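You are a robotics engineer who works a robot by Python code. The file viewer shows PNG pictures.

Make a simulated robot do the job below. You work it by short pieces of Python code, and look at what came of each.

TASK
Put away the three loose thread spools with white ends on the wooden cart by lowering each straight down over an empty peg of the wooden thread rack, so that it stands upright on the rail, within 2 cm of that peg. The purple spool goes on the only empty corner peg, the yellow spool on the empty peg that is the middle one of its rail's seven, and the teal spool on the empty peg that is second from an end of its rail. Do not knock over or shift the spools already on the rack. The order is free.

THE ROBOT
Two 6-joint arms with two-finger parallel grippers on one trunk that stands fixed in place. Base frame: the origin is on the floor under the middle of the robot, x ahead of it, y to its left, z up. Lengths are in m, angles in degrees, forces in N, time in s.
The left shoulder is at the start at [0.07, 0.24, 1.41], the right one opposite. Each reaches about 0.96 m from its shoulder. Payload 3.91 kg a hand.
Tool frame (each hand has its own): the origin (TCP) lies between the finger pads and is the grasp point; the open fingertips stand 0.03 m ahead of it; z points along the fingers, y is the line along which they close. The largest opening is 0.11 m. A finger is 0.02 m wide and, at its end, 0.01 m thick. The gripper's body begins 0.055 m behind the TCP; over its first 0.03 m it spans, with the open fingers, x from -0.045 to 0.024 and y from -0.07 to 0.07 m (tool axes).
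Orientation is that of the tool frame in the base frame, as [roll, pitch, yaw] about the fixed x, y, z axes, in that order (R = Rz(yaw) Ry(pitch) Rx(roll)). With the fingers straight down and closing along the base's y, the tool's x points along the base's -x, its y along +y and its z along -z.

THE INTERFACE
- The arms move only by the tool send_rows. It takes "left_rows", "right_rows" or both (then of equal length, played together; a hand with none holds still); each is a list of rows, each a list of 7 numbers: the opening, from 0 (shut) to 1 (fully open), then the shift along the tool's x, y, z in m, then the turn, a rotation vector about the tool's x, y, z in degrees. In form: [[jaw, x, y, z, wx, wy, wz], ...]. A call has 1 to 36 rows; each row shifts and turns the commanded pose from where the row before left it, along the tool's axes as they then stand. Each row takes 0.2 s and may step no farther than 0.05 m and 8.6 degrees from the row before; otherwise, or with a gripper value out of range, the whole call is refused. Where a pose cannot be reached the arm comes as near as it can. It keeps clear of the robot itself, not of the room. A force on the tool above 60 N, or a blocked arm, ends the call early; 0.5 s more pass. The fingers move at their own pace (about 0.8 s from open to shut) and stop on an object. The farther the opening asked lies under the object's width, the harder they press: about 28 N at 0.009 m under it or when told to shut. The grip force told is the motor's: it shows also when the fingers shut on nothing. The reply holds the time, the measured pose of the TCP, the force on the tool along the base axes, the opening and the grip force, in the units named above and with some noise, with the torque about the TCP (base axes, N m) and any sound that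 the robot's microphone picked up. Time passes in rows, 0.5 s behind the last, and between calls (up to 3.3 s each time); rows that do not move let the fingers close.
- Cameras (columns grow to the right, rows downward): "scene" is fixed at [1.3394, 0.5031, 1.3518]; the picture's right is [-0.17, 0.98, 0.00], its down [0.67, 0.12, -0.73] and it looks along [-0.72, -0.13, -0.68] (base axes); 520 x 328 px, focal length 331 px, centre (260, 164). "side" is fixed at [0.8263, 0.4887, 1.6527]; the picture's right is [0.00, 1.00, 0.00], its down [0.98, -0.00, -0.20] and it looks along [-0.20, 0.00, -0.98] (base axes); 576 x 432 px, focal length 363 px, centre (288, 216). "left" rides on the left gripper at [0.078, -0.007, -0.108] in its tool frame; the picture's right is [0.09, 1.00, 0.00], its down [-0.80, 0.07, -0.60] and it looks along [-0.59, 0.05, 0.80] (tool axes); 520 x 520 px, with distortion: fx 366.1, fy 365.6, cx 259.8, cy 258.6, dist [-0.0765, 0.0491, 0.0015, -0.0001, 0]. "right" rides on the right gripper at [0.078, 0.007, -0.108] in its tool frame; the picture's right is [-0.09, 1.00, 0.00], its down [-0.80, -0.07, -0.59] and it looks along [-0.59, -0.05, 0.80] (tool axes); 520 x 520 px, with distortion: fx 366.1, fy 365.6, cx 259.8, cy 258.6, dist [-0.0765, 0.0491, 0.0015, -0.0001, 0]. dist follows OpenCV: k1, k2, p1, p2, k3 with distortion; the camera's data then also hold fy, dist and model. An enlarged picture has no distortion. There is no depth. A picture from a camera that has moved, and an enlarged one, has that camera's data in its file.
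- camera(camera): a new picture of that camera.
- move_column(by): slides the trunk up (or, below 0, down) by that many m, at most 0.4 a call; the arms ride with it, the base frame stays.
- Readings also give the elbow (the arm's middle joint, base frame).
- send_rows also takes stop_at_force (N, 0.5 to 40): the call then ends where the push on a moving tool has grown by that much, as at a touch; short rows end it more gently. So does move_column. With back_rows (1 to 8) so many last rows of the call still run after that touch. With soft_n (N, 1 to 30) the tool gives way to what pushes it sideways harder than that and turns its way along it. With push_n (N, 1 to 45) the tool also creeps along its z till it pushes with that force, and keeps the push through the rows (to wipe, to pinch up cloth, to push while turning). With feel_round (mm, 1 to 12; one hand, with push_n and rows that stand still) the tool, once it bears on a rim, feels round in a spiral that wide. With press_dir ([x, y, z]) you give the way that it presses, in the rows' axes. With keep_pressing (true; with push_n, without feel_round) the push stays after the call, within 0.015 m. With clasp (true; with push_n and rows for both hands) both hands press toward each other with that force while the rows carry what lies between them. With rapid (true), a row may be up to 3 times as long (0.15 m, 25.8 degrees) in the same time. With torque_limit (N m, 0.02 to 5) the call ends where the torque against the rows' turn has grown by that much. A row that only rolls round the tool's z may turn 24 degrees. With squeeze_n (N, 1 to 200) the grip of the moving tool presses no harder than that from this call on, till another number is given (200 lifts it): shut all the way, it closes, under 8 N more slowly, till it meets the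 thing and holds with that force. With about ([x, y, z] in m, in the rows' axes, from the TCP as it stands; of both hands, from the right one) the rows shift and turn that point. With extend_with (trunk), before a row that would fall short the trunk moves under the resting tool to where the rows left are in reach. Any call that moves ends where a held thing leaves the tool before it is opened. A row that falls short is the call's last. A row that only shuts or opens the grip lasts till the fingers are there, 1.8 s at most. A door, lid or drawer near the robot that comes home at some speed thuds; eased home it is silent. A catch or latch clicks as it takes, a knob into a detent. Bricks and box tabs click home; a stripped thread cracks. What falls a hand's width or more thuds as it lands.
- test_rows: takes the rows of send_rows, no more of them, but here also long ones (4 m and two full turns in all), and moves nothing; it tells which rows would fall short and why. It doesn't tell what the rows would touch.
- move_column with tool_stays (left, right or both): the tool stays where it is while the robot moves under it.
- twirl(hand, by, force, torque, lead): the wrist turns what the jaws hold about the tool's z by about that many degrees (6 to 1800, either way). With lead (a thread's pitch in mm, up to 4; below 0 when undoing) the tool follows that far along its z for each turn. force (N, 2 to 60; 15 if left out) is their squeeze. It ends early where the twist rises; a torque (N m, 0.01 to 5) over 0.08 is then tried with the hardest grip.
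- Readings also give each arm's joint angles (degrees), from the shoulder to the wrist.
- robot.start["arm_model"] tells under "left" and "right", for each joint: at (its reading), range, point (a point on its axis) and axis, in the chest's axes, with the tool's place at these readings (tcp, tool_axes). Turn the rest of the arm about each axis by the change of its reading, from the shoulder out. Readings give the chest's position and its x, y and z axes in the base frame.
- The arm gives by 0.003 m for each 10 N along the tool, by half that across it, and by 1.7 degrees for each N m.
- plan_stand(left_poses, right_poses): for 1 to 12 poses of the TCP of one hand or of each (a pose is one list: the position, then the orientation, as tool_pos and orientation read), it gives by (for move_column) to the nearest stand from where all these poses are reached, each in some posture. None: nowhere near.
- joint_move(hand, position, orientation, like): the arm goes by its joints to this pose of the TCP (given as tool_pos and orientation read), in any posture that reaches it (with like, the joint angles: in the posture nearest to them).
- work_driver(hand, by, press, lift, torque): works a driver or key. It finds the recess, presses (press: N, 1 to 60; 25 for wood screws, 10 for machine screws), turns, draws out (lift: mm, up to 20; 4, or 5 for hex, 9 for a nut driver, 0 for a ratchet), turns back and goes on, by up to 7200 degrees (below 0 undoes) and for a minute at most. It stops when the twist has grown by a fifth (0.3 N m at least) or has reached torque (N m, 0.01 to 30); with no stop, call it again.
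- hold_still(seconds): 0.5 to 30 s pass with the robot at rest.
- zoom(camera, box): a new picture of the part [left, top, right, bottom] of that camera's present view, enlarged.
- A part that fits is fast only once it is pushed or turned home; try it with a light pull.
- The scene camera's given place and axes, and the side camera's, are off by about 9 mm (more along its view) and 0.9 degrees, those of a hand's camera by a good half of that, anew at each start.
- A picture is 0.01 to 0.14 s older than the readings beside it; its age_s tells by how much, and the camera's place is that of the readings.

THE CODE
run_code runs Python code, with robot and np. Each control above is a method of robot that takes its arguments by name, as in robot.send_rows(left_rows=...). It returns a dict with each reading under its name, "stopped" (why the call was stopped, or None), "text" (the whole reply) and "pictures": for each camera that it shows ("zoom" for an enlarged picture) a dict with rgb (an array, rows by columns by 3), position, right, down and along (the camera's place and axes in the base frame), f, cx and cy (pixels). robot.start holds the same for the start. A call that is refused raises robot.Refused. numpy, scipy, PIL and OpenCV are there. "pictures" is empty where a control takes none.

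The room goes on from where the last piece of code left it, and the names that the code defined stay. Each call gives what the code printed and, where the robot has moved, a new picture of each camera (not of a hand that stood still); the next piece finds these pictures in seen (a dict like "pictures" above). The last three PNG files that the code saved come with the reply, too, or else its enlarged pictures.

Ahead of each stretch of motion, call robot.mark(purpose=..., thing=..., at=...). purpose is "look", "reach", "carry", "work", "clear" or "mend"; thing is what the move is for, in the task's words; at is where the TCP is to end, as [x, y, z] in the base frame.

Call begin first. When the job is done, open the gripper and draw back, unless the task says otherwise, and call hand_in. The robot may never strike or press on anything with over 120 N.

Request:
begin()

```text
The code runs in /workdir/runs/start0.
t: 0.0
left_tool_pos: [0.4373, 0.5382, 0.9266]
left_orientation: [-179.9, -0.2, -180.0]
left_contact_force: [-0.5, -0.7, -0.2]
left_ft_torque: [0.01, 0.0, 0.01]
left_gripper_width: 0.11
left_gripper_force: 0.2
left_joint angles: [-3.5, 47.8, 0.0, 94.8, 47.6, -89.6, 3.6]
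left_elbow: [0.0731, 0.5447, 1.133]
right_tool_pos: [0.6923, 0.0517, 0.8627]
right_orientation: [-179.9, -0.1, 180.0]
right_contact_force: [0.1, 0.3, 1.4]
right_ft_torque: [0.0, 0.0, 0.01]
right_gripper_width: 0.1097
right_gripper_force: 0.1
right_joint angles: [56.5, -22.1, 0.0, 7.3, -13.1, -66.3, 24.1]
right_elbow: [0.3974, -0.088, 1.2177]
trunk travel left (down, up): [-0.905, 0.035]
chest position: [0.0042, 0.0033, 1.4093]
chest axes: [[1.0, -0.0002, -0.0029], [0.0002, 1.0, -0.0022], [0.0029, 0.0022, 1.0]]
at 0 s; pictures: scene, right, left, side
```

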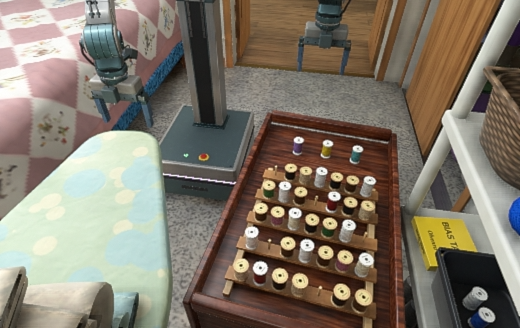

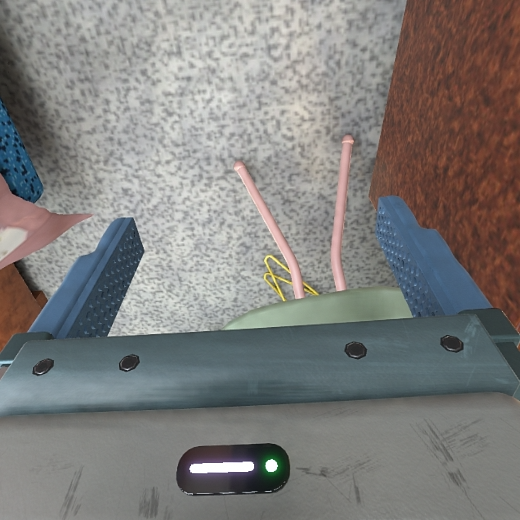

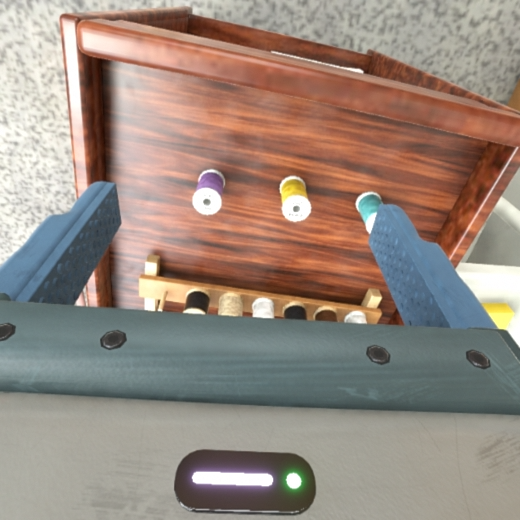

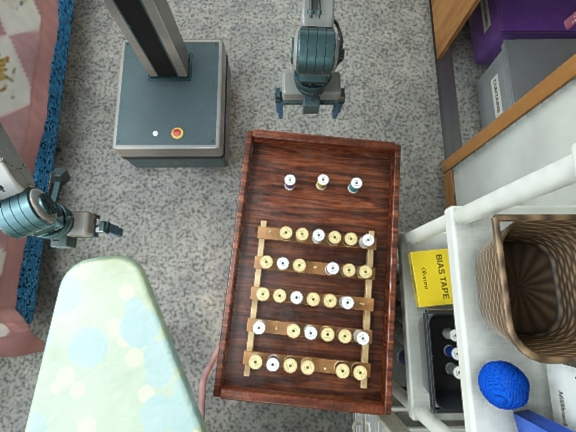

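```python
from PIL import Image
import json
print(robot.start.keys())
for k,v in robot.start['pictures'].items():
    print(k,{a:(b if a!='rgb' else b.shape) for a,b in v.items()})
print(robot.start['arm_model']['left'])
z1=robot.zoom(camera='side',box=[230,205,390,395])
z2=robot.zoom(camera='scene',box=[210,155,390,325])
z3=robot.zoom(camera='side',box=[270,150,380,230])
for z in (z1,z2,z3):
    print(z['text'])
    print({a:(b if a!='rgb' else b.shape) for a,b in z['pictures']['zoom'].items()})
```

```text
dict_keys(['stopped', 'text', 't', 'left_tool_pos', 'left_orientation', 'left_contact_force', 'left_ft_torque', 'left_gripper_width', 'left_gripper_force', 'left_joint angles', 'left_elbow', 'right_tool_pos', 'right_orientation', 'right_contact_force', 'right_ft_torque', 'right_gripper_width', 'right_gripper_force', 'right_joint angles', 'right_elbow', 'trunk travel left (down, up)', 'chest position', 'chest axes', 'pictures', 'arm_model'])
scene {'position': array([1.3394, 0.5031, 1.3518]), 'right': array([-0.1749,  0.9846,  0.    ]), 'down': array([ 0.6737,  0.1197, -0.7292]), 'along': array([-0.718 , -0.1275, -0.6843]), 'f': 331.1, 'cx': 260.0, 'cy': 164.0, 'age_s': 0.089, 'rgb': (328, 520, 3)}
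right {'position': array([0.6149, 0.0586, 0.9703]), 'right': array([ 0.0889,  0.9961, -0.0019]), 'down': array([ 0.8006, -0.0704,  0.595 ]), 'along': array([ 0.5926, -0.0545, -0.8037]), 'f': 366.1, 'cx': 259.8, 'cy': 258.6, 'fy': 365.6, 'dist': array([-0.0765,  0.0491,  0.0015, -0.0001,  0.    ]), 'model': 'radial', 'age_s': 0.108, 'rgb': (520, 520, 3)}
left {'position': array([0.3593, 0.5312, 1.0337]), 'right': array([-8.710e-02,  9.962e-01, -6.000e-04]), 'down': array([0.8015, 0.0703, 0.594 ]), 'along': array([ 0.5918,  0.0513, -0.8045]), 'f': 366.1, 'cx': 259.8, 'cy': 258.6, 'fy': 365.6, 'dist': array([-0.0765,  0.0491,  0.0015, -0.0001,  0.    ]), 'model': 'radial', 'age_s': 0.095, 'rgb': (520, 520, 3)}
side {'position': array([0.8263, 0.4887, 1.6527]), 'right': array([5.e-04, 1.e+00, 0.e+00]), 'down': array([ 9.803e-01, -5.000e-04, -1.974e-01]), 'along': array([-1.974e-01,  1.000e-04, -9.803e-01]), 'f': 362.7, 'cx': 288.0, 'cy': 216.0, 'age_s': 0.084, 'rgb': (432, 576, 3)}
{'at': [-3.5, 47.82, 0.0, 94.83, 47.64, -89.65, 3.56], 'range': [[-66.0, 170.0], [-23.0, 147.0], [0.0, 0.0], [2.0, 144.0], [-164.0, 164.0], [-115.0, 115.0], [-172.0, 172.0]], 'point': [[0.0659, 0.1628, 0.0012], [0.0659, 0.237, 0.0014], [0.0611, 0.3283, -0.0809], [0.0699, 0.5414, -0.2739], [0.1858, 0.549, -0.2876], [0.4301, 0.5337, -0.288], [0.4303, 0.5339, -0.343]], 'axis': [[0.0, -1.0, -0.0022], [0.9983, 0.0001, -0.0581], [0.0, 0.0, 0.0], [-0.0431, -0.6699, -0.7412], [-0.9981, 0.0624, 0.0016], [-0.0624, -0.998, -0.0033], [-0.0047, -0.0031, 1.0]], 'slides': [False, False, False, False, False, False, False], 'tcp': [0.431, 0.5343, -0.478], 'tool_axes': [[-1.0, 0.0004, -0.0047], [0.0003, 1.0, 0.0031], [0.0047, 0.0031, -1.0]]}
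2.27 times; it has an f, cx and cy of its own
{'position': array([0.8263, 0.4887, 1.6527]), 'right': array([5.e-04, 1.e+00, 0.e+00]), 'down': array([ 9.803e-01, -5.000e-04, -1.974e-01]), 'along': array([-1.974e-01,  1.000e-04, -9.803e-01]), 'f': 824.8, 'cx': 238.0, 'cy': 25.0, 'age_s': 0.084, 'rgb': (432, 576, 3)}
1.93 times; it has an f, cx and cy of its own
{'position': array([1.3394, 0.5031, 1.3518]), 'right': array([-0.1749,  0.9846,  0.    ]), 'down': array([ 0.6737,  0.1197, -0.7292]), 'along': array([-0.718 , -0.1275, -0.6843]), 'f': 638.8, 'cx': 182.8, 'cy': 17.4, 'age_s': 0.089, 'rgb': (328, 520, 3)}
5.24 times; it has an f, cx and cy of its own
{'position': array([0.8263, 0.4887, 1.6527]), 'right': array([5.e-04, 1.e+00, 0.e+00]), 'down': array([ 9.803e-01, -5.000e-04, -1.974e-01]), 'along': array([-1.974e-01,  1.000e-04, -9.803e-01]), 'f': 1899.4, 'cx': 94.3, 'cy': 352.1, 'age_s': 0.084, 'rgb': (432, 576, 3)}
at 0 s; pictures: 002_zoom.png, 003_zoom.png, 004_zoom.png
```

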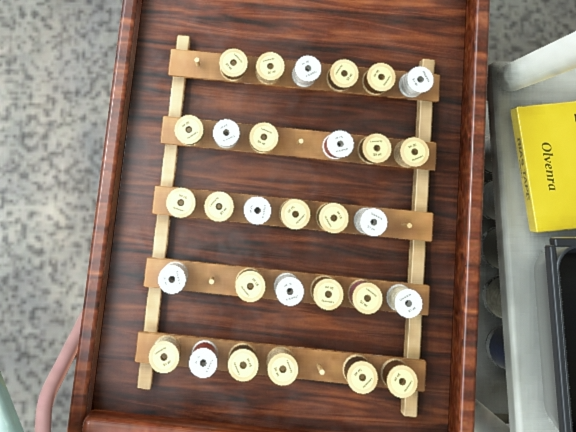

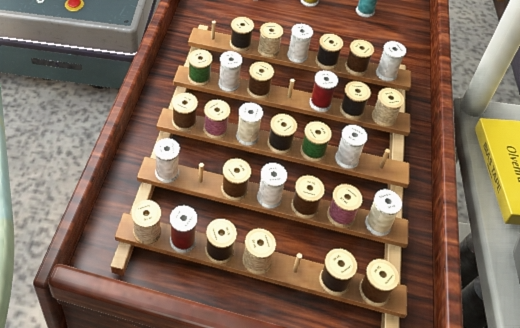

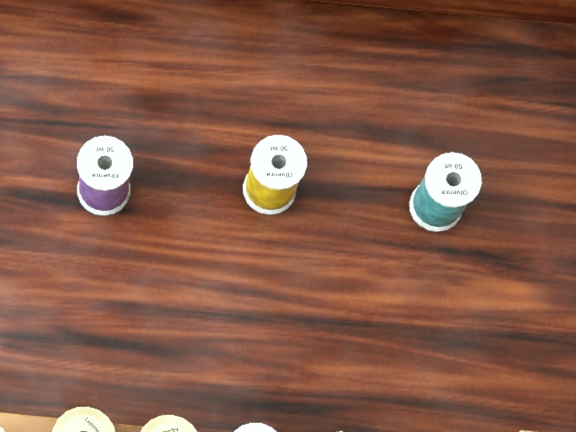

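```python
import cv2
Z={}
def zz(name,cam,box,save=True):
    r=robot.zoom(camera=cam,box=box)
    p=r['pictures']['zoom']; Z[name]=p
    if save: Image.fromarray(p['rgb']).save(name+'.png')
    print(name,r['text'].split('\n')[0],p['rgb'].shape,p['f'],p['cx'],p['cy'])
    return p
Z['side_sp']=z3['pictures']['zoom']
zz('scene_sp','scene',[283,123,370,178])
zz('left_sp','left',[175,100,395,320])
zz('left_rack','left',[125,230,275,380])
```

```text
scene_sp 5.96 times; it has an f, cx and cy of its own (328, 520, 3) 1974.4 -136.6 244.5
left_sp 2.32 times; it has an f, cx and cy of its own (520, 520, 3) 847.6 199.9 376.2
left_rack 3.41 times; it has an f, cx and cy of its own (520, 520, 3) 1249.8 467.3 99.0
at 0 s; pictures: scene_sp.png, left_sp.png, left_rack.png
```

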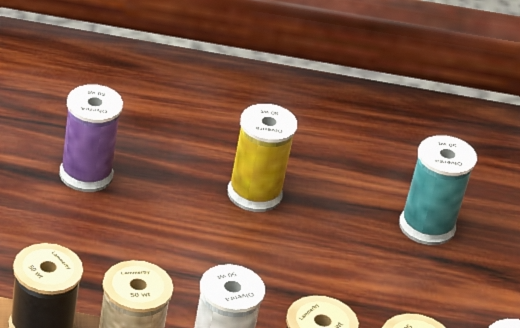

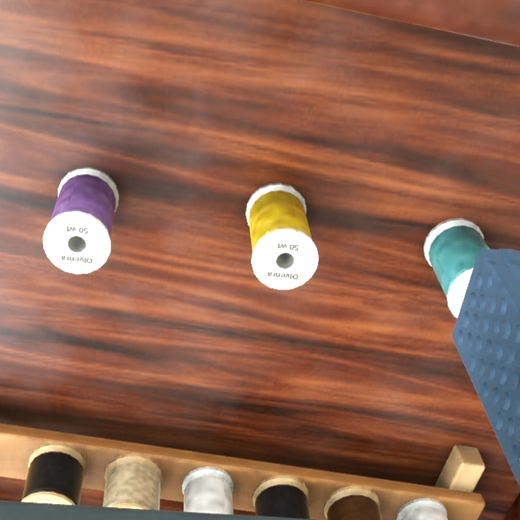

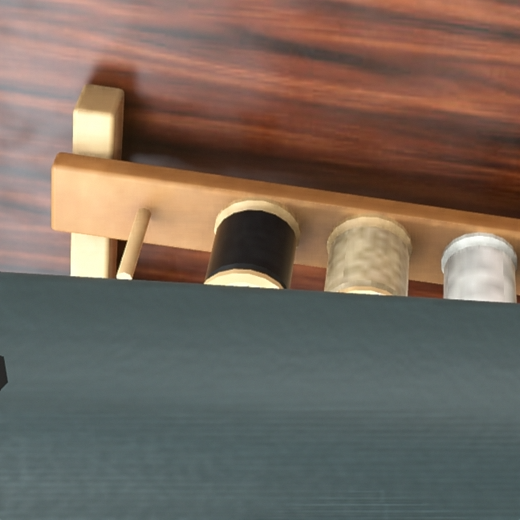

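```python
def ray(p,u,v):
    if 'dist' in p and p.get('dist') is not None and np.any(p['dist']):
        K=np.array([[p['f'],0,p['cx']],[0,p.get('fy',p['f']),p['cy']],[0,0,1]])
        x,y=cv2.undistortPoints(np.array([[[u,v]]],float),K,np.array(p['dist'],float))[0,0]
    else:
        x=(u-p['cx'])/p['f']; y=(v-p['cy'])/p.get('fy',p['f'])
    d=np.array(p['along'])+x*np.array(p['right'])+y*np.array(p['down'])
    return np.array(p['position'],float),d/np.linalg.norm(d)
def tri(*obs):
    A=np.zeros((3,3));b=np.zeros(3);rs=[ray(*o) for o in obs]
    for o,d in rs:
        M=np.eye(3)-np.outer(d,d);A+=M;b+=M@o
    X=np.linalg.solve(A,b)
    return X,[round(float(np.linalg.norm(np.cross(X-o,d))),4) for o,d in rs]
def onz(p,u,v,z):
    o,d=ray(p,u,v);return o+d*(z-o[2])/d[2]
np.set_printoptions(precision=4,suppress=True)
print({a:b for a,b in Z['left_sp'].items() if a!='rgb'})
sp={'purple':[(Z['side_sp'],105,162.5),(Z['scene_sp'],95,102),(Z['left_sp'],76.5,244)],
'yellow':[(Z['side_sp'],278.7,161.5),(Z['scene_sp'],268.7,121),(Z['left_sp'],285,260.5)],
'teal':[(Z['side_sp'],453.3,179.3),(Z['scene_sp'],447.3,153.7)]}
for k,o in sp.items():
    print(k,tri(*o),tri(*o[:2]))
    if len(o)>2: print('   ',tri(o[0],o[2]),tri(o[1],o[2]))
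a=zz('side_A','side',[250,212,346,284])
b=zz('scene_A','scene',[252,152,338,207])
c=zz('side_B','side',[240,300,336,372],False)
d=zz('scene_B','scene',[228,215,315,270],False)
im=np.zeros((432+328,576,3),np.uint8);im[:432]=c['rgb'];im[432:,:520]=d['rgb'];Image.fromarray(im).save('B.png')
```

```text
{'position': array([0.3593, 0.5312, 1.0337]), 'right': array([-0.0871,  0.9962, -0.0006]), 'down': array([0.8015, 0.0703, 0.594 ]), 'along': array([ 0.5918,  0.0513, -0.8045]), 'f': 847.6, 'cx': 199.9, 'cy': 376.2, 'age_s': 0.095}
purple (array([0.5349, 0.4898, 0.7056]), [0.0047, 0.0078, 0.0031]) (array([0.5361, 0.4882, 0.7074]), [0.0062, 0.0062])
    (array([0.535 , 0.4936, 0.7052]), [0.0008, 0.0008]) (array([0.5348, 0.4874, 0.7054]), [0.0054, 0.0054])
yellow (array([0.5345, 0.5796, 0.7065]), [0.0049, 0.0087, 0.0039]) (array([0.5354, 0.5776, 0.7074]), [0.0067, 0.0067])
    (array([0.5348, 0.5841, 0.7056]), [0.0004, 0.0004]) (array([0.5339, 0.5772, 0.7066]), [0.0063, 0.0063])
teal (array([0.5448, 0.6672, 0.707 ]), [0.0072, 0.0072]) (array([0.5448, 0.6672, 0.707 ]), [0.0072, 0.0072])
side_A 6.00 times; it has an f, cx and cy of its own (432, 576, 3) 2176.4 228.0 24.0
scene_A 5.96 times; it has an f, cx and cy of its own (328, 520, 3) 1974.4 51.3 71.6
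side_B 6.00 times; it has an f, cx and cy of its own (432, 576, 3) 2176.4 288.0 -504.0
scene_B 5.96 times; it has an f, cx and cy of its own (328, 520, 3) 1974.4 191.4 -304.1
at 0 s; pictures: side_A.png, scene_A.png, B.png
```

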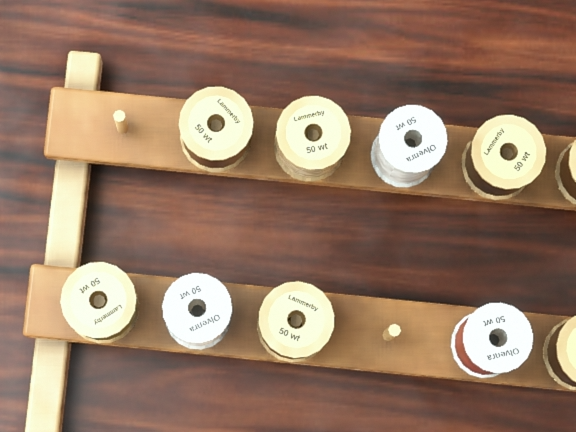

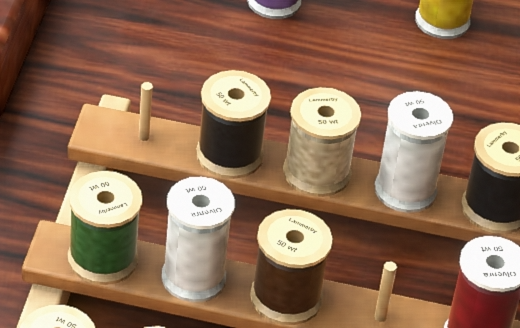

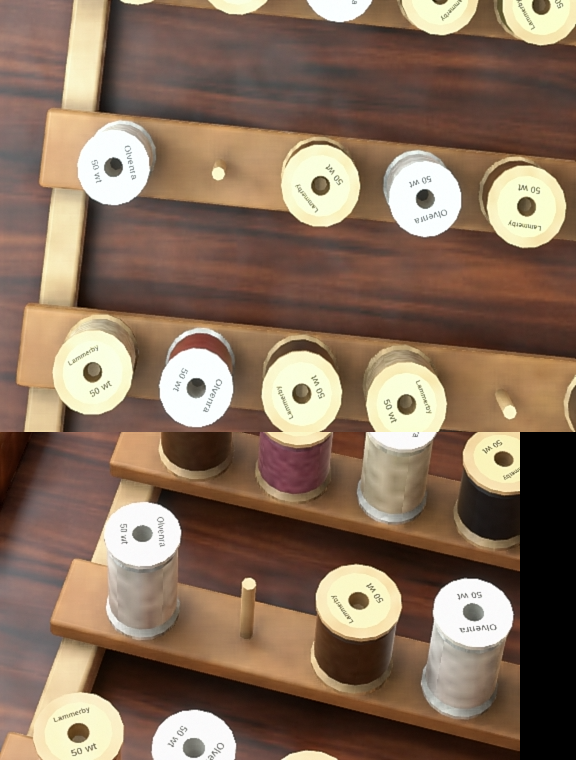

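```python
def proj(p,X):
    d=np.asarray(X,float)-np.array(p['position'])
    z=d@np.array(p['along']);x=d@np.array(p['right'])/z;y=d@np.array(p['down'])/z
    if 'dist' in p:
        k1,k2,p1,p2,k3=p['dist'];r2=x*x+y*y;s=1+k1*r2+k2*r2*r2
        x,y=x*s+2*p1*x*y+p2*(r2+2*x*x),y*s+p1*(r2+2*y*y)+2*p2*x*y
    return np.array([p['cx']+p['f']*x,p['cy']+p.get('fy',p['f'])*y]).T
for n,o in {'pP_top':[(Z['side_A'],119.3,116.3),(Z['scene_A'],146.5,86)],'pP_bot':[(Z['side_A'],122,128),(Z['scene_A'],144,137)],
 'pY_top':[(Z['side_A'],394.5,330.5),(Z['scene_A'],390.3,266)],'pY_bot':[(Z['side_A'],388.5,335),(Z['scene_A'],381,318)],
 'pT_top':[(Z['side_B'],218.3,174),(Z['scene_B'],249,151)],'pT_bot':[(Z['side_B'],220.5,165),(Z['scene_B'],246.5,202)]}.items():
    print(n,tri(*o))
# rough grid from the 2.27x side picture and 1.93x scene picture
S1=z1['pictures']['zoom'];S2=z2['pictures']['zoom']
side_px={(1,2):(233,62),(1,3):(270,66),(1,4):(307,68),(1,5):(344,73),(1,6):(381,77),(1,7):(419,79),
(2,1):(188,129),(2,2):(226,132),(2,3):(263,136),(2,5):(340,143),(2,6):(377,148),(2,7):(415,152),
(3,1):(180,202),(3,2):(219,206),(3,3):(257,210),(3,4):(295,214),(3,5):(333,217),(3,6):(373,221),
(4,1):(171,279),(4,3):(250,286),(4,4):(290,291),(4,5):(328,294),(4,6):(367,298),(4,7):(408,303),
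(5,1):(163,357),(5,2):(203,363),(5,3):(243,365),(5,4):(283,369),(5,6):(362,377),(5,7):(402,381)}
white={(1,4),(1,7),(2,2),(2,5),(3,3),(3,6),(4,1),(4,4),(4,7),(5,2)}
scene_px={(1,2):(242,23),(1,3):(271,29),(1,4):(302,30),(1,5):(331,41),(1,6):(362,47),(1,7):(395,47),
(2,1):(200,57),(2,2):(231,59),(2,3):(261,70),(2,5):(326,78),(2,6):(358,90),(2,7):(391,97),
(3,1):(184,101),(3,2):(217,108),(3,3):(251,111),(3,4):(283,123),(3,5):(318,131),(3,6):(354,134),
(4,1):(165,146),(4,3):(236,168),(4,4):(273,171),(4,5):(310,185),(4,6):(347,195),(4,7):(388,199),
(5,1):(145,211),(5,2):(183,215),(5,3):(221,229),(5,4):(260,240),(5,6):(341,262),(5,7):(383,273)}
L={}
for k in side_px:
    X,e=tri((S1,*side_px[k]),(S2,*scene_px[k]));L[k]=X
    print(k,'W' if k in white else ' ',X,e)
```

```text
pP_top (array([0.6799, 0.4363, 0.7216]), [0.0055, 0.0055])
pP_bot (array([0.6799, 0.436 , 0.6882]), [0.0053, 0.0053])
pY_top (array([0.7716, 0.5534, 0.7226]), [0.0059, 0.0059])
pY_bot (array([0.7716, 0.5534, 0.6884]), [0.0059, 0.0059])
pT_top (array([0.9226, 0.4555, 0.7265]), [0.0047, 0.0047])
pT_bot (array([0.9225, 0.4553, 0.692 ]), [0.0047, 0.0047])
(1, 2)   [0.6835 0.4773 0.73  ] [0.0059, 0.0059]
(1, 3)   [0.6879 0.5188 0.7296] [0.0062, 0.0062]
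(1, 4) W [0.6914 0.5603 0.7382] [0.0057, 0.0057]
(1, 5)   [0.6955 0.602  0.7283] [0.0065, 0.0065]
(1, 6)   [0.7    0.6436 0.7287] [0.0065, 0.0065]
(1, 7) W [0.7037 0.6842 0.7398] [0.0061, 0.0061]
(2, 1)   [0.7589 0.4282 0.7301] [0.0049, 0.0049]
(2, 2) W [0.7627 0.4703 0.7381] [0.0053, 0.0053]
(2, 3)   [0.7664 0.511  0.7286] [0.0055, 0.0055]
(2, 5) W [0.7745 0.5945 0.7385] [0.0063, 0.0063]
(2, 6)   [0.7793 0.6363 0.7293] [0.0064, 0.0064]
(2, 7)   [0.7836 0.6776 0.7292] [0.007, 0.007]
(3, 1)   [0.8384 0.4205 0.732 ] [0.0048, 0.0048]
(3, 2)   [0.8425 0.4628 0.7326] [0.0052, 0.0052]
(3, 3) W [0.8465 0.5043 0.7408] [0.0049, 0.0049]
(3, 4)   [0.8508 0.5449 0.7321] [0.0058, 0.0058]
(3, 5)   [0.8539 0.5867 0.7302] [0.0055, 0.0055]
(3, 6) W [0.8577 0.628  0.7391] [0.0062, 0.0062]
(4, 1) W [0.9179 0.4128 0.7454] [0.0051, 0.0051]
(4, 3)   [0.9258 0.4961 0.735 ] [0.0054, 0.0054]
(4, 4) W [0.9296 0.5375 0.7456] [0.0059, 0.0059]
(4, 5)   [0.9336 0.579  0.7355] [0.0055, 0.0055]
(4, 6)   [0.9377 0.62   0.7334] [0.0061, 0.0061]
(4, 7) W [0.9414 0.6615 0.7433] [0.0061, 0.0061]
(5, 1)   [0.9972 0.4058 0.7369] [0.0042, 0.0042]
(5, 2) W [1.0009 0.4478 0.7479] [0.0046, 0.0046]
(5, 3)   [1.0045 0.4889 0.7386] [0.005, 0.005]
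(5, 4)   [1.0086 0.5302 0.7369] [0.0054, 0.0054]
(5, 6)   [1.0166 0.6127 0.7343] [0.0056, 0.0056]
(5, 7)   [1.0205 0.6541 0.7336] [0.0059, 0.0059]
at 0 s; pictures: none, as the robot has not moved
```

```python
from scipy import ndimage as ndi
def hole(p,uv,rad,dbg=None):
    """centre of the dark hole in a bright spool top; rad = rough hole radius (px)"""
    g=p['rgb'].astype(float)[:,:,:2].mean(2)
    R=int(rad*3.2)+2;u0,v0=int(round(uv[0])),int(round(uv[1]))
    if u0-R<0 or v0-R<0 or u0+R>=g.shape[1] or v0+R>=g.shape[0]: return None
    c=g[v0-R:v0+R+1,u0-R:u0+R+1]
    s=4;cu=cv2.resize(c,None,fx=s,fy=s,interpolation=cv2.INTER_CUBIC)
    hi=np.percentile(c,75)
    sm=ndi.gaussian_filter(cu,rad*s*0.45)
    yy,xx=np.mgrid[:cu.shape[0],:cu.shape[1]];cc=cu.shape[0]/2
    sm[(yy-cc)**2+(xx-cc)**2>(1.5*rad*s)**2]=999
    iy,ix=np.unravel_index(sm.argmin(),sm.shape)
    lo=np.percentile(cu[(yy-iy)**2+(xx-ix)**2<(0.6*rad*s)**2],80)
    m=cu<(hi+lo)/2
    k=max(1,int(rad*s*0.3));m=cv2.morphologyEx(m.astype(np.uint8),cv2.MORPH_OPEN,cv2.getStructuringElement(cv2.MORPH_ELLIPSE,(2*k+1,2*k+1)))
    lab,n=ndi.label(m)
    if lab[iy,ix]==0: return None
    mm=lab==lab[iy,ix];cy,cx=ndi.center_of_mass(mm)
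    r=np.sqrt(mm.sum()/np.pi)/s
    if dbg is not None:
        t=cv2.resize(p['rgb'][v0-R:v0+R+1,u0-R:u0+R+1],None,fx=s,fy=s,interpolation=cv2.INTER_CUBIC).copy()
        t[mm^ndi.binary_erosion(mm,iterations=2)]=(255,0,0);dbg.append(cv2.resize(t,(80,80),interpolation=cv2.INTER_AREA))
    # continuous pixel coordinates (pixel centre = index+0.5)
    return np.array([u0-R+(cx+0.5)/s,v0-R+(cy+0.5)/s]),r
def sheet(dbg,name,n=12):
    h=(len(dbg)+n-1)//n;im=np.zeros((h*80,n*80,3),np.uint8)
    for i,t in enumerate(dbg): im[i//n*80:i//n*80+80,i%n*80:i%n*80+80]=t
    Image.fromarray(im).save(name)
for k,o in sp.items(): L[k]=tri(*o[:2])[0]
P0=robot.start['pictures']
def tobase(pz,pb,uv): return (np.array(uv)-[pz['cx'],pz['cy']])/pz['f']*pb['f']+[pb['cx'],pb['cy']]
OBS=[] # (camera, view id, landmark, xn, yn)
dbg=[]
tiles={'side':[[x,y,x+96,y+72] for x in (240,294) for y in (160,215,270,325)],
       'scene':[[x,y,x+87,y+55] for x in (222,262,302) for y in (125,160,195,230,265)]}
for cam in tiles:
    T=[robot.zoom(camera=cam,box=b)['pictures']['zoom'] for b in tiles[cam]]
    Z[cam+'_tiles']=T
    for k in L:
        if isinstance(k,tuple): src=(S1,side_px[k]) if cam=='side' else (S2,scene_px[k])
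        else: o=sp[k][0 if cam=='side' else 1];src=(o[0],o[1:])
        n=(np.array(src[1])-[src[0]['cx'],src[0]['cy']])/src[0]['f']
        res=[]
        for t in T:
            uv=n*t['f']+[t['cx'],t['cy']]
            rad=0.0036*t['f']/((L[k]-t['position'])@t['along'])
            h=hole(t,uv,rad,dbg if not res else None)
            if h: res.append((h[0]-[t['cx'],t['cy']])/t['f'])
        if res:
            res=np.array(res);OBS.append((cam,0,k,*res.mean(0)))
            if res.std(0).max()*2000>0.3: print(cam,k,len(res),res.std(0)*2000)
        else: print('miss',cam,k)
sheet(dbg,'holes.png')
```

```text
at 0 s; pictures: holes.png
```

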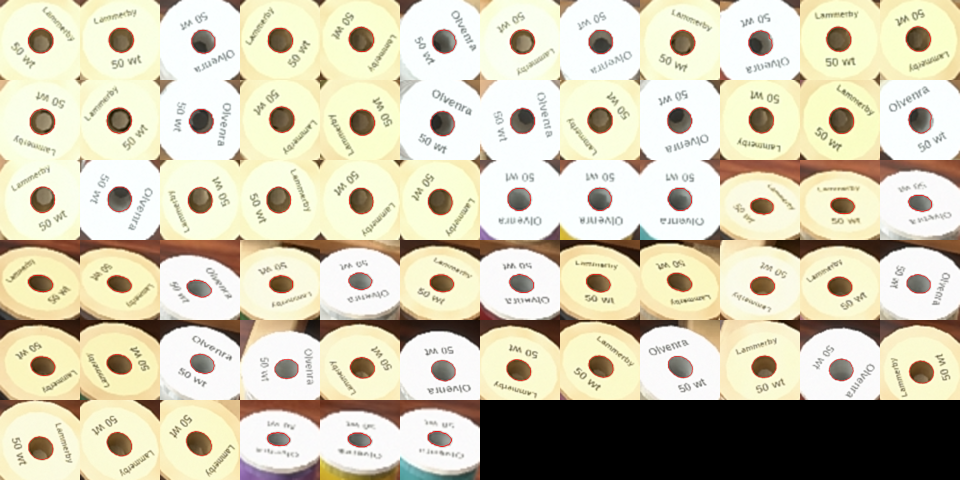

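```python
def side_by(ps,name):
    h=max(p['rgb'].shape[0] for p in ps);w=sum(p['rgb'].shape[1] for p in ps)
    im=np.zeros((h,w,3),np.uint8);x=0
    for p in ps: im[:p['rgb'].shape[0],x:x+p['rgb'].shape[1]]=p['rgb'];x+=p['rgb'].shape[1]
    Image.fromarray(im).save(name)
side_by([zz('side_L','side',[262,55,358,127],False),zz('scene_L','scene',[282,25,369,80],False)],'L.png')
side_by([zz('side_R','side',[0,160,200,310],False),zz('scene_R','scene',[20,40,220,166],False)],'R.png')
side_by([zz('left_f1','left',[50,160,150,260],False),zz('left_f2','left',[345,180,445,280],False)],'F.png')
```

```text
side_L 6.00 times; it has an f, cx and cy of its own (432, 576, 3) 2176.4 156.0 966.0
scene_L 5.96 times; it has an f, cx and cy of its own (328, 520, 3) 1974.4 -130.6 828.9
side_R 2.88 times; it has an f, cx and cy of its own (432, 576, 3) 1044.7 829.4 161.3
scene_R 2.60 times; it has an f, cx and cy of its own (328, 520, 3) 860.8 624.0 322.6
left_f1 4.98 times; it has an f, cx and cy of its own (520, 520, 3) 1822.2 1069.9 509.1
left_f2 5.03 times; it has an f, cx and cy of its own (520, 520, 3) 1841.4 -430.5 407.8
at 0 s; pictures: L.png, R.png, F.png
```

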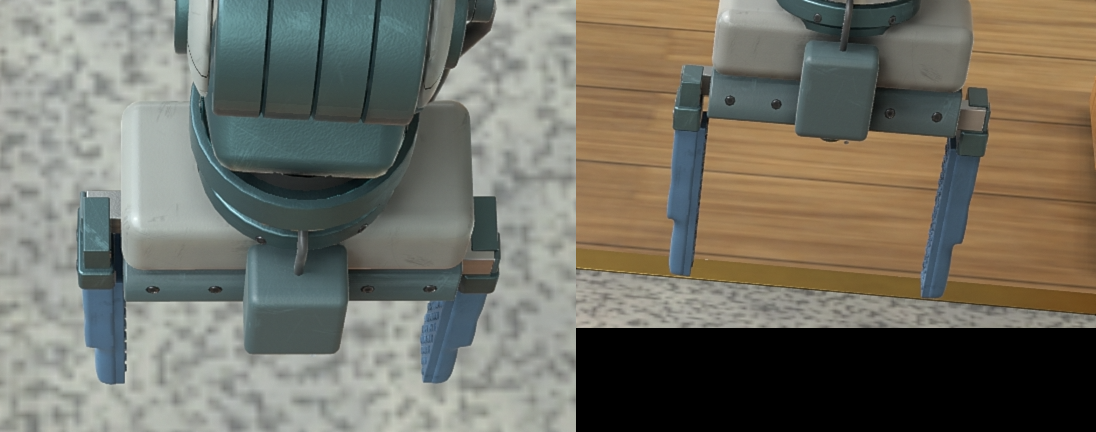

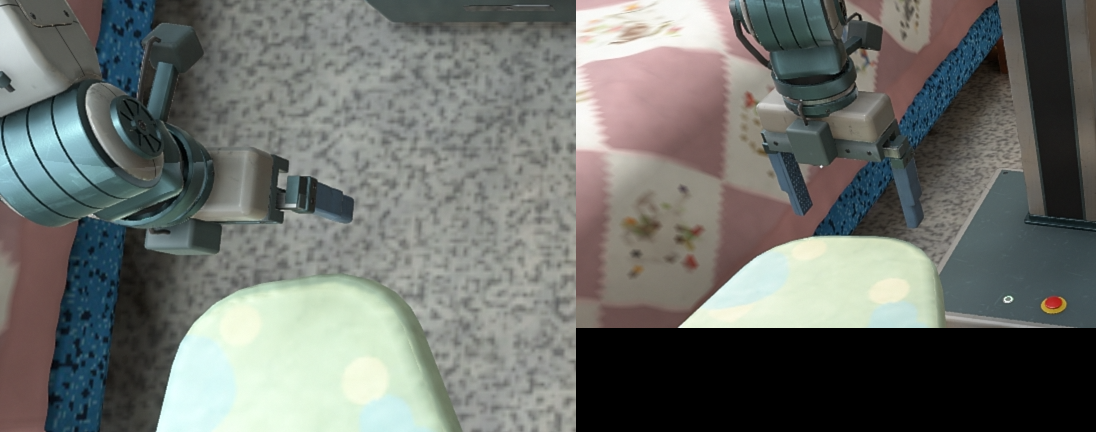

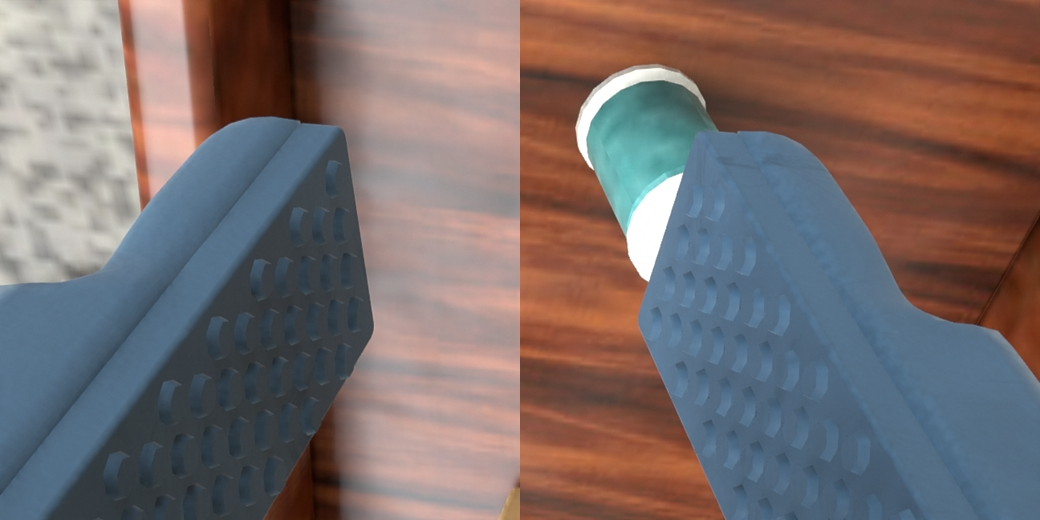

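```python
from scipy.spatial.transform import Rotation as Rot, Slerp
from scipy.optimize import least_squares
def Rof(o): return Rot.from_euler('xyz',o,degrees=True).as_matrix()
def eul(R): return Rot.from_matrix(R).as_euler('xyz',degrees=True)
st=robot.start
pL=np.array(st['left_tool_pos']);RL=Rof(st['left_orientation']);pR=np.array(st['right_tool_pos']);RR=Rof(st['right_orientation'])
for nm,pts in (('left_f1',[(0.01,-0.055,0.03),(-0.01,-0.055,0.03)]),('left_f2',[(0.01,0.055,0.03),(-0.01,0.055,0.03)]),
   ('side_L',[(-0.01,-0.055,0.03),(-0.01,0.055,0.03)]),('scene_L',[(-0.01,-0.055,0.03),(-0.01,0.055,0.03)])):
    print(nm,[proj(Z[nm],pL+RL@np.array(q)) for q in pts])
for nm in ('side_R','scene_R'):
    print(nm,[proj(Z[nm],pR+RR@np.array(q)) for q in [(-0.01,-0.055,0.03),(-0.01,0.055,0.03),(-0.01,0.065,0.03)]])
# finger corners in tool frame from the hand camera, on the planes y=+-0.055
for nm,uv,y in (('left_f1',(343,129),-0.055),('left_f1',(374,331),-0.055),('left_f2',(177,135),0.055),('left_f2',(118,323),0.055)):
    o,d=ray(Z[nm],*uv);o=RL.T@(o-pL);d=RL.T@d
    print(nm,o+d*(y-o[1])/d[1], o+d*(0.03-o[2])/d[2])
print('board spot',tri((Z['side_R'],365,380),(Z['scene_R'],889-576,291)),tri((Z['side_R'],240,326),(Z['scene_R'],807-576,251)))
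print('estop',tri((P0['side'],177,132),(P0['scene'],204,156)))
print('cart corners',tri((P0['side'],248,131),(P0['scene'],270,112)),tri((P0['side'],400,146),(P0['scene'],396,133)),tri((P0['side'],214,395),(P0['scene'],184,298)))
AM=st['arm_model'];CH=np.array(st['chest position']);CA=np.array(st['chest axes']).T
def fk(q,hand='left',chest=None):
    m=AM[hand];R=np.eye(3);t=np.zeros(3);pts=[]
    for i in range(7):
        a=np.array(m['axis'][i]);p=np.array(m['point'][i]);pts.append(R@p+t)
        if np.linalg.norm(a)<0.5: continue
        Ri=Rot.from_rotvec(a/np.linalg.norm(a)*np.radians(q[i]-m['at'][i])).as_matrix()
        t=R@(p-Ri@p)+t;R=R@Ri
    c=CH if chest is None else chest
    return c+CA@(R@np.array(m['tcp'])+t),CA@R@np.array(m['tool_axes']).T,np.array([c+CA@p for p in pts])
print(fk(st['left_joint angles']))
for e in (2,5,10,15,20,25,30):
    p=fk([90,10,0,e,0,0,0])[2];print(e,np.linalg.norm(p[5]-p[1]))
```

```text
left_f1 [array([408.3064, 135.5705]), array([437.678 , 345.6853])]
left_f2 [array([238.9611, 135.8409]), array([171.5144, 333.1598])]
side_L [array([140.6853, 372.8326]), array([434.0116, 372.9301])]
scene_L [array([151.52  , 267.1912]), array([383.0047, 286.8238])]
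side_R [array([208.6477, 212.3742]), array([347.5173, 212.3399]), array([360.1384, 212.3368])]
scene_R [array([244.0305, 213.2831]), array([345.9053, 224.7918]), array([355.3295, 225.8564])]
left_f1 [ 0.0168 -0.055   0.0166] [ 0.0101 -0.0602  0.03  ]
left_f1 [-0.0002 -0.055   0.0163] [-0.009  -0.0603  0.03  ]
left_f2 [0.0034 0.055  0.0424] [0.0096 0.0498 0.03  ]
left_f2 [-0.0171  0.055   0.0422] [-0.0093  0.0499  0.03  ]
board spot (array([0.8328, 0.142 , 0.8613]), [0.0022, 0.0022]) (array([0.7932, 0.0441, 0.8607]), [0.0026, 0.0026])
estop (array([0.2005, 0.0304, 0.274 ]), [0.0069, 0.0069])
cart corners (array([0.3906, 0.3731, 0.6997]), [0.0033, 0.0033]) (array([0.436 , 0.7925, 0.7009]), [0.008, 0.008]) (array([1.076 , 0.3081, 0.7156]), [0.0031, 0.0031])
(array([0.434 , 0.5366, 0.9286]), array([[-1.    , -0.0006,  0.0024],
       [-0.0005,  1.    ,  0.0012],
       [-0.0024,  0.0012, -1.    ]]), array([[0.0701, 0.1661, 1.41  ],
       [0.0702, 0.2403, 1.41  ],
       [0.0651, 0.3314, 1.3275],
       [0.0734, 0.544 , 1.1339],
       [0.1893, 0.5516, 1.1198],
       [0.4336, 0.5363, 1.1186],
       [0.4336, 0.5364, 1.0636]]))
2 0.7705441699465836
5 0.7709803350288431
10 0.770538009670575
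15 0.7686350834917737
20 0.7652752247185898
25 0.7604649111419091
30 0.754213419541263
at 0 s; pictures: none, as the robot has not moved
```

```python
def nrm(p,uv): return (np.array(uv,float)-[p['cx'],p['cy']])/p['f']
def Rcam(p):
    M=np.array([p['right'],p['down'],p['along']],float).T
    U,_,Vt=np.linalg.svd(M);return U@Vt
VIEW={0:(pL,RL)}   # left tool poses
# nominal hand camera in tool frame
cT=RL.T@(P0['left']['position']-pL);RcT=RL.T@Rcam(P0['left']);print(cT,RcT)
dbg=[]
for k,uv in (('purple',(76.5,244)),('yellow',(285,260.5))):
    h=hole(Z['left_sp'],uv,8.5,dbg);print(h);OBS.append(('left',0,k,*nrm(Z['left_sp'],h[0])))
# pegs (manual, +0.5 = pixel centre)
PEG={'P':[('side','side_A',(119.3,116.3),(122,128)),('scene','scene_A',(146.5,86),(144,137))],
'Y':[('side','side_A',(394.5,330.5),(388.5,335)),('scene','scene_A',(390.3,266),(381,318))],
'T':[('side','side_B',(218.3,174),(220.5,165)),('scene','scene_B',(249,151),(246.5,202))]}
ims=[]
for k,v in PEG.items():
    for cam,nm,t,b in v:
        u0=int(t[0])-20;v0=int(t[1])-20
        ims.append(cv2.resize(Z[nm]['rgb'][v0:v0+40,u0:u0+40],None,fx=8,fy=8,interpolation=cv2.INTER_CUBIC));print(k,nm,u0,v0)
Image.fromarray(np.vstack([np.hstack(ims[0::2]),np.hstack(ims[1::2])])).save('pegs.png')
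def Rtool(psi,th):
    a=np.array([np.cos(np.radians(psi)),np.sin(np.radians(psi)),0]);s,c=np.sin(np.radians(th)),np.cos(np.radians(th))
    z=a*s+np.array([0,0,-c]);x=a*c+np.array([0,0,s]);return np.array([x,np.cross(z,x),z]).T
def ik(p,R,q0,hand='left',chest=None):
    idx=[0,1,3,4,5,6];rg=np.array(AM[hand]['range'])[idx]
    def f(x):
        q=np.zeros(7);q[idx]=x;pp,RR_,_=fk(q,hand,chest)
        return np.r_[(pp-p)*1000,Rot.from_matrix(RR_@R.T).as_rotvec()*300]
    r=least_squares(f,np.clip(np.array(q0,float)[idx],rg[:,0]+1e-3,rg[:,1]-1e-3),bounds=(rg[:,0],rg[:,1]))
    q=np.zeros(7);q[idx]=r.x;return q,np.linalg.norm(r.fun)
for dz in (-0.3,-0.4,-0.49):
    ch=CH+[-0.001,-0.001,dz];print('trunk',dz);q=np.array([0,45,0,95,40,-60,90.])
    for nm,p,psi,th,s in (('pre',[0.535,0.5,0.87],85,36,0),('pickP',[0.535,0.5,0.70],85,36,0),('putP',[0.68,0.448,0.73],85,36,0),('pickY',[0.535,0.59,0.70],85,36,0),('putY',[0.772,0.565,0.73],85,36,0),
        ('pickT',[0.545,0.68,0.706],45,42,0.017),('hovT',[0.922,0.467,0.80],45,42,0.017),('putT',[0.922,0.467,0.738],45,42,0.017)):
        R=Rtool(psi,th);q,e=ik(np.array(p)-s*R[:,2],R,q,chest=ch);pts=fk(q,chest=ch)[2]
        print('  ',nm,q.round(0),round(e,1),'elbow',pts[3].round(3),'wrist',pts[5].round(3))
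```

```text
[ 0.0784 -0.0072 -0.1068] [[ 0.0871 -0.7993 -0.5946]
 [ 0.9962  0.0693  0.0527]
 [-0.0009 -0.5969  0.8023]]
(array([ 76.7659, 244.051 ]), np.float64(8.177100370331926))
(array([284.9761, 260.6387]), np.float64(8.035988934756976))
P side_A 99 96
P scene_A 126 66
Y side_A 374 310
Y scene_A 370 246
T side_B 198 154
T scene_B 229 131
trunk -0.3
   pre [-54. 103.   0. 125. 164.  67. 172.] 282.6 elbow [0.154 0.639 1.146] wrist [0.298 0.453 0.873]
   pickP [-61. 102.   0. 117. 164.  52. 172.] 257.4 elbow [0.151 0.641 1.132] wrist [0.285 0.498 0.829]
   putP [-56. 114.   0. 111. 164.  41. 172.] 338.9 elbow [0.22  0.613 1.186] wrist [0.373 0.514 0.875]
   pickY [-60. 101.   0. 106. 164.  43. 172.] 237.6 elbow [0.147 0.642 1.131] wrist [0.307 0.563 0.818]
   putY [-60. 124.   0.  88. 164.  20. 172.] 349.4 elbow [0.278 0.579 1.208] wrist [0.473 0.605 0.906]
   pickT [-66. 118.   0.  88. 164.  24. 169.] 71.1 elbow [0.25  0.603 1.169] wrist [0.409 0.629 0.846]
   hovT [-64. 147.   0.  73. 164.   7. 172.] 256.3 elbow [0.387 0.463 1.242] wrist [0.629 0.53  0.983]
   putT [-66. 147.   0.  75. 164.  10. 172.] 269.8 elbow [0.391 0.463 1.232] wrist [0.617 0.524 0.957]
trunk -0.4
   pre [  37.   -5.    0.  129.  -82. -115.  172.] 235.5 elbow [0.333 0.202 0.698] wrist [0.438 0.221 1.042]
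   pickP [  23.   -7.    0.  130.  -76. -115.  172.] 305.6 elbow [0.25  0.191 0.645] wrist [0.427 0.216 0.958]
   putP [  37.   -0.    0.  108.  -66. -115.  172.] 324.9 elbow [0.329 0.236 0.692] wrist [0.555 0.236 0.974]
   pickY [  26.    6.    0.  120.  -68. -115.  172.] 346.0 elbow [0.264 0.284 0.652] wrist [0.485 0.266 0.936]
   putY [  53.   19.    0.   75.  -38. -115.  172.] 363.9 elbow [0.389 0.375 0.791] wrist [0.68  0.412 1.001]
   pickT [ 14.  62.   0.  63.  72. -51. 172.] 195.2 elbow [0.136 0.601 0.829] wrist [0.459 0.761 0.823]
   hovT [ 83.  20.   0.   2.  15. -41. 172.] 172.2 elbow [0.455 0.377 0.981] wrist [0.791 0.498 0.931]
   putT [ 77.  19.   0.   2.  20. -34. 172.] 166.2 elbow [0.451 0.375 0.944] wrist [0.781 0.493 0.862]
trunk -0.49
   pre [  46.   -2.    0.  124.  -83. -115.  172.] 211.1 elbow [0.38  0.223 0.652] wrist [0.459 0.23  1.004]
   pickP [  30.   -7.    0.  131.  -80. -115.  172.] 264.9 elbow [0.292 0.192 0.578] wrist [0.428 0.217 0.911]
   putP [  43.   -1.    0.  108.  -69. -115.  172.] 289.6 elbow [0.362 0.235 0.632] wrist [0.555 0.236 0.937]
   pickY [  32.    6.    0.  121.  -71. -115.  172.] 309.4 elbow [0.303 0.285 0.586] wrist [0.483 0.266 0.898]
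   putY [  58.   19.    0.   76.  -42. -115.  172.] 330.7 elbow [0.408 0.374 0.732] wrist [0.676 0.409 0.971]
   pickT [ 43.  57.   0.  60.  43. -83. 172.] 203.2 elbow [0.237 0.581 0.767] wrist [0.533 0.746 0.891]
   hovT [ 91.  20.   0.   2.   9. -50. 172.] 177.9 elbow [0.455 0.377 0.945] wrist [0.794 0.499 0.942]
   putT [ 85.  20.   0.   2.  13. -44. 172.] 174.4 elbow [0.455 0.378 0.908] wrist [0.793 0.499 0.873]
at 0 s; pictures: pegs.png
```

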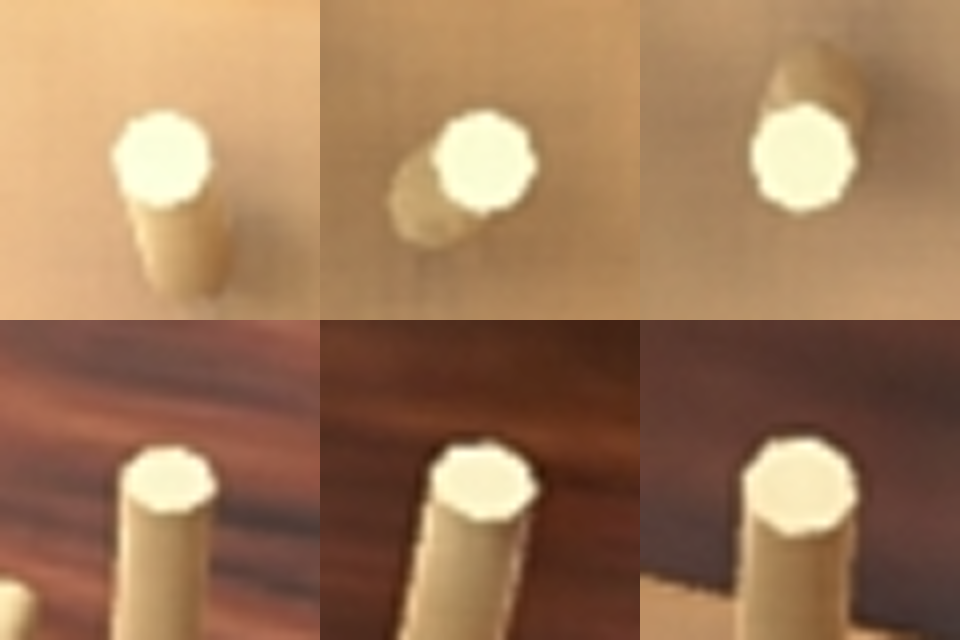

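```python
for k,cam,nm,u0,v0,uu,vv in (('P','side','side_A',99,96,162,159),('P','scene','scene_A',126,66,169,480-320),('Y','side','side_A',374,310,485-320,161),('Y','scene','scene_A',370,246,484-320,481-320),
  ('T','side','side_B',198,154,804-640,157.5),('T','scene','scene_B',229,131,801-640,486-320)):
    OBS.append((cam,0,'peg'+k,*nrm(Z[nm],(u0+uu/8,v0+vv/8))))
L['pegP']=np.array([0.68,0.4363,0.7216]);L['pegY']=np.array([0.7716,0.5534,0.7226]);L['pegT']=np.array([0.9226,0.4555,0.7265])
# points fixed on the robot: (cam, view, point in left tool frame or base frame, normalized obs, sigma in m)
FIX=[]
for nm,uv,q in (('left_f1',(343,129),(0.0096,-0.055,0.03)),('left_f1',(374,331),(-0.0096,-0.055,0.03)),('left_f2',(177,135),(0.0096,0.055,0.03)),('left_f2',(118,323),(-0.0096,0.055,0.03))):
    FIX.append(('left',0,'tool',np.array(q),nrm(Z[nm],uv),0.0006))
for cam,nm,uv,q in (('side','side_L',(125,383),(-0.01,-0.055,0.03)),('side','side_L',(422,383),(-0.01,0.055,0.03)),('scene','scene_L',(115,276),(-0.01,-0.055,0.03)),('scene','scene_L',(346,297),(-0.01,0.055,0.03))):
    FIX.append((cam,0,'tool',np.array(q),nrm(Z[nm],uv),0.001))
for cam,nm,uv,q in (('scene','scene_R',(227,216),(-0.01,-0.055,0.03)),('scene','scene_R',(332,227),(-0.01,0.055,0.03)),('side','side_R',(351,222),(-0.01,0.063,0.03))):
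    FIX.append((cam,0,'base',pR+RR@np.array(q),nrm(Z[nm],uv),0.002))
def ztype(k):
    if isinstance(k,tuple): return 0 if k in white else 1
    return 3 if k.startswith('peg') else 2
def BA(verbose=True,spos=0.0005,srot=0.12):
    keys=list(L);views=list(VIEW);nk=len(keys);ki={k:i for i,k in enumerate(keys)};zt=np.array([ztype(k) for k in keys])
    def unpack(x):
        C={}
        for i,c in enumerate(('side','scene')):
            C[c]=(P0[c]['position']+x[6*i:6*i+3],Rot.from_rotvec(x[6*i+3:6*i+6]).as_matrix()@Rcam(P0[c]))
        C['T']=(cT+x[12:15],Rot.from_rotvec(x[15:18]).as_matrix()@RcT)
        X=np.c_[x[22:22+2*nk].reshape(-1,2),x[18:22][zt]]
        dv=x[22+2*nk:].reshape(-1,6)
        V={v:(VIEW[v][0]+dv[i,:3],Rot.from_rotvec(dv[i,3:]).as_matrix()@VIEW[v][1]) for i,v in enumerate(views)}
        return C,X,V,dv
    def cp(C,V,cam,v):
        if cam!='left': return C[cam]
        return V[v][0]+V[v][1]@C['T'][0],V[v][1]@C['T'][1]
    def f(x):
        C,X,V,dv=unpack(x);r=[]
        for cam,v,k,a,b in OBS:
            o,R=cp(C,V,cam,v);d=R.T@(X[ki[k]]-o);r+=[(d[0]-a*d[2])/0.0002,(d[1]-b*d[2])/0.0002]
        for cam,v,fr,q,n,s in FIX:
            o,R=cp(C,V,cam,v);Q=V[v][0]+V[v][1]@q if fr=='tool' else q
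            d=R.T@(Q-o);r+=[(d[0]-n[0]*d[2])/s,(d[1]-n[1]*d[2])/s]
        pr=np.r_[[0.008]*3,[np.radians(0.7)]*3,[0.008]*3,[np.radians(0.7)]*3,[0.004]*3,[np.radians(0.4)]*3]
        return np.r_[r,x[:18]/pr,(dv/np.r_[[spos]*3,[np.radians(srot)]*3]).ravel()]
    x0=np.r_[np.zeros(18),0.738,0.729,0.706,0.722,np.array([L[k][:2] for k in keys]).ravel(),np.zeros(6*len(views))]
    r=least_squares(f,x0,x_scale=0.001,loss='soft_l1',f_scale=2.5)
    C,X,V,dv=unpack(r.x);n=2*len(OBS)
    if verbose:
        print('rms obs',r.fun[:n].std(),'max',abs(r.fun[:n]).max(),'fix',r.fun[n:n+2*len(FIX)].round(1))
        for i,c in enumerate(('side','scene','hand')): print(c,r.x[6*i:6*i+3],np.degrees(r.x[6*i+3:6*i+6]).round(2))
        print('z',r.x[18:22]);print('dv',np.c_[dv[:,:3]*1000,np.degrees(dv[:,3:])].round(2))
        for k in keys:
            if not isinstance(k,tuple): print(k,X[ki[k]])
    return C,{k:X[ki[k]] for k in keys},V
C,M,V=BA()
for dz in (-0.3,-0.4,-0.49):
    ch=CH+[-0.001,-0.001,dz];print('trunk',dz);q=np.array([0,45,0,95,40,-60,-90.])
    for nm,p,psi,th,s in (('pre',[0.535,0.5,0.87],85,36,0),('pickP',[0.535,0.5,0.70],85,36,0),('putP',[0.68,0.448,0.73],85,36,0),('pickY',[0.535,0.59,0.70],85,36,0),('putY',[0.772,0.565,0.73],85,36,0),
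        ('pickT',[0.545,0.68,0.706],45,42,0.017),('hovT',[0.922,0.467,0.80],45,42,0.017),('putT',[0.922,0.467,0.738],45,42,0.017)):
        R=Rtool(psi,th);q,e=ik(np.array(p)-s*R[:,2],R,q,chest=ch);pts=fk(q,chest=ch)[2]
        print('  ',nm,q.round(0),round(e,1),'elbow',pts[3].round(3),'wrist',pts[5].round(3))
```

```text
rms obs 0.1027192751046106 max 0.407184445888574 fix [ 0.2  0.1  0.3  0.3 -0.1 -0.3 -0.4  0.1  0.7 -0.1 -0.2 -0.6  0.5  0.1
 -0.4  0.   0.5 -0.1 -0.6  0.3 -0.8 -0.2]
side [-0.0021 -0.     -0.0048] [ 0.2   0.26 -0.36]
scene [0.     0.0004 0.0054] [ 0.66  0.06 -0.69]
hand [-0.0008  0.0045 -0.0004] [-0.16  0.22 -0.21]
z [0.738  0.7281 0.7103 0.7221]
dv [[ 0.01 -0.11  0.03  0.01  0.02 -0.01]]
purple [0.5316 0.4994 0.7103]
yellow [0.5316 0.5889 0.7103]
teal [0.5415 0.6786 0.7103]
pegP [0.6736 0.4462 0.7221]
pegY [0.7658 0.5627 0.7221]
pegT [0.9156 0.463  0.7221]
trunk -0.3
   pre [  23.   29.    0.  106.  -11. -115. -111.] 49.8 elbow [0.227 0.437 0.787] wrist [0.522 0.397 0.99 ]
   pickP [  14.   23.    0.   96.  -14. -105. -104.] 0.0 elbow [0.181 0.397 0.748] wrist [0.525 0.389 0.854]
   putP [  36.   10.    0.   71.  -27.  -99. -107.] 0.0 elbow [0.322 0.313 0.795] wrist [0.67  0.337 0.884]
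   pickY [  14.   34.    0.   90.   -3.  -98. -102.] 0.0 elbow [0.172 0.467 0.784] wrist [0.525 0.479 0.854]
   putY [  60.   17.    0.   25.  -26.  -75. -104.] 0.0 elbow [0.418 0.358 0.929] wrist [0.762 0.454 0.884]
   pickT [  -1.   54.    0.   91.   21.  -62. -126.] 0.0 elbow [0.087 0.572 0.871] wrist [0.447 0.582 0.86 ]
   hovT [  75.   10.    0.    6.  -28.  -49. -131.] 9.8 elbow [0.465 0.308 1.027] wrist [0.813 0.368 0.955]
   putT [  71.   10.    0.    6.  -29.  -44. -128.] 23.5 elbow [0.457 0.307 0.996] wrist [0.799 0.367 0.896]
trunk -0.4
   pre [  31.   29.    0.  107.  -15. -115. -119.] 98.8 elbow [0.272 0.439 0.714] wrist [0.534 0.398 0.958]
   pickP [  19.   26.    0.  104.  -12. -115. -109.] 11.8 elbow [0.211 0.421 0.67 ] wrist [0.524 0.39  0.846]
   putP [  41.   11.    0.   79.  -28. -110. -114.] 0.0 elbow [0.349 0.319 0.721] wrist [0.67  0.337 0.884]
   pickY [  19.   39.    0.   98.    2. -110. -105.] 0.0 elbow [0.193 0.497 0.715] wrist [0.525 0.479 0.854]
   putY [  60.   18.    0.   40.  -25.  -89. -112.] 0.0 elbow [0.417 0.366 0.832] wrist [0.762 0.454 0.884]
   pickT [  -0.   67.    0.   99.   32.  -69. -121.] 0.0 elbow [0.088 0.616 0.847] wrist [0.447 0.582 0.86 ]
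   hovT [  78.   10.    0.   16.  -24.  -61. -138.] 0.0 elbow [0.469 0.309 0.947] wrist [0.824 0.369 0.954]
   putT [  78.   10.    0.    6.  -27.  -52. -133.] 3.7 elbow [0.469 0.308 0.947] wrist [0.82  0.369 0.892]
trunk -0.49
   pre [  24.   71.    0.  121.   48. -115.  -85.] 128.2 elbow [0.142 0.628 0.809] wrist [0.409 0.468 0.99 ]
   pickP [  24.   29.    0.  107.  -11. -115. -112.] 60.1 elbow [0.233 0.441 0.602] wrist [0.523 0.399 0.813]
   putP [  48.   11.    0.   81.  -31. -115. -120.] 12.9 elbow [0.381 0.321 0.666] wrist [0.674 0.336 0.876]
   pickY [  24.   44.    0.  101.    7. -115. -107.] 22.3 elbow [0.209 0.525 0.661] wrist [0.518 0.489 0.842]
   putY [  65.   18.    0.   45.  -26.  -96. -117.] 0.0 elbow [0.43  0.369 0.773] wrist [0.762 0.454 0.884]
   pickT [   2.   78.    0.  103.   42.  -73. -118.] 0.0 elbow [0.092 0.64  0.835] wrist [0.447 0.582 0.86 ]
   hovT [  84.   10.    0.   18.  -24.  -68. -142.] 0.0 elbow [0.473 0.309 0.898] wrist [0.824 0.369 0.954]
   putT [  79.   10.    0.   18.  -24.  -64. -140.] 0.0 elbow [0.47  0.31  0.864] wrist [0.824 0.369 0.892]
at 0 s; pictures: none, as the robot has not moved
```

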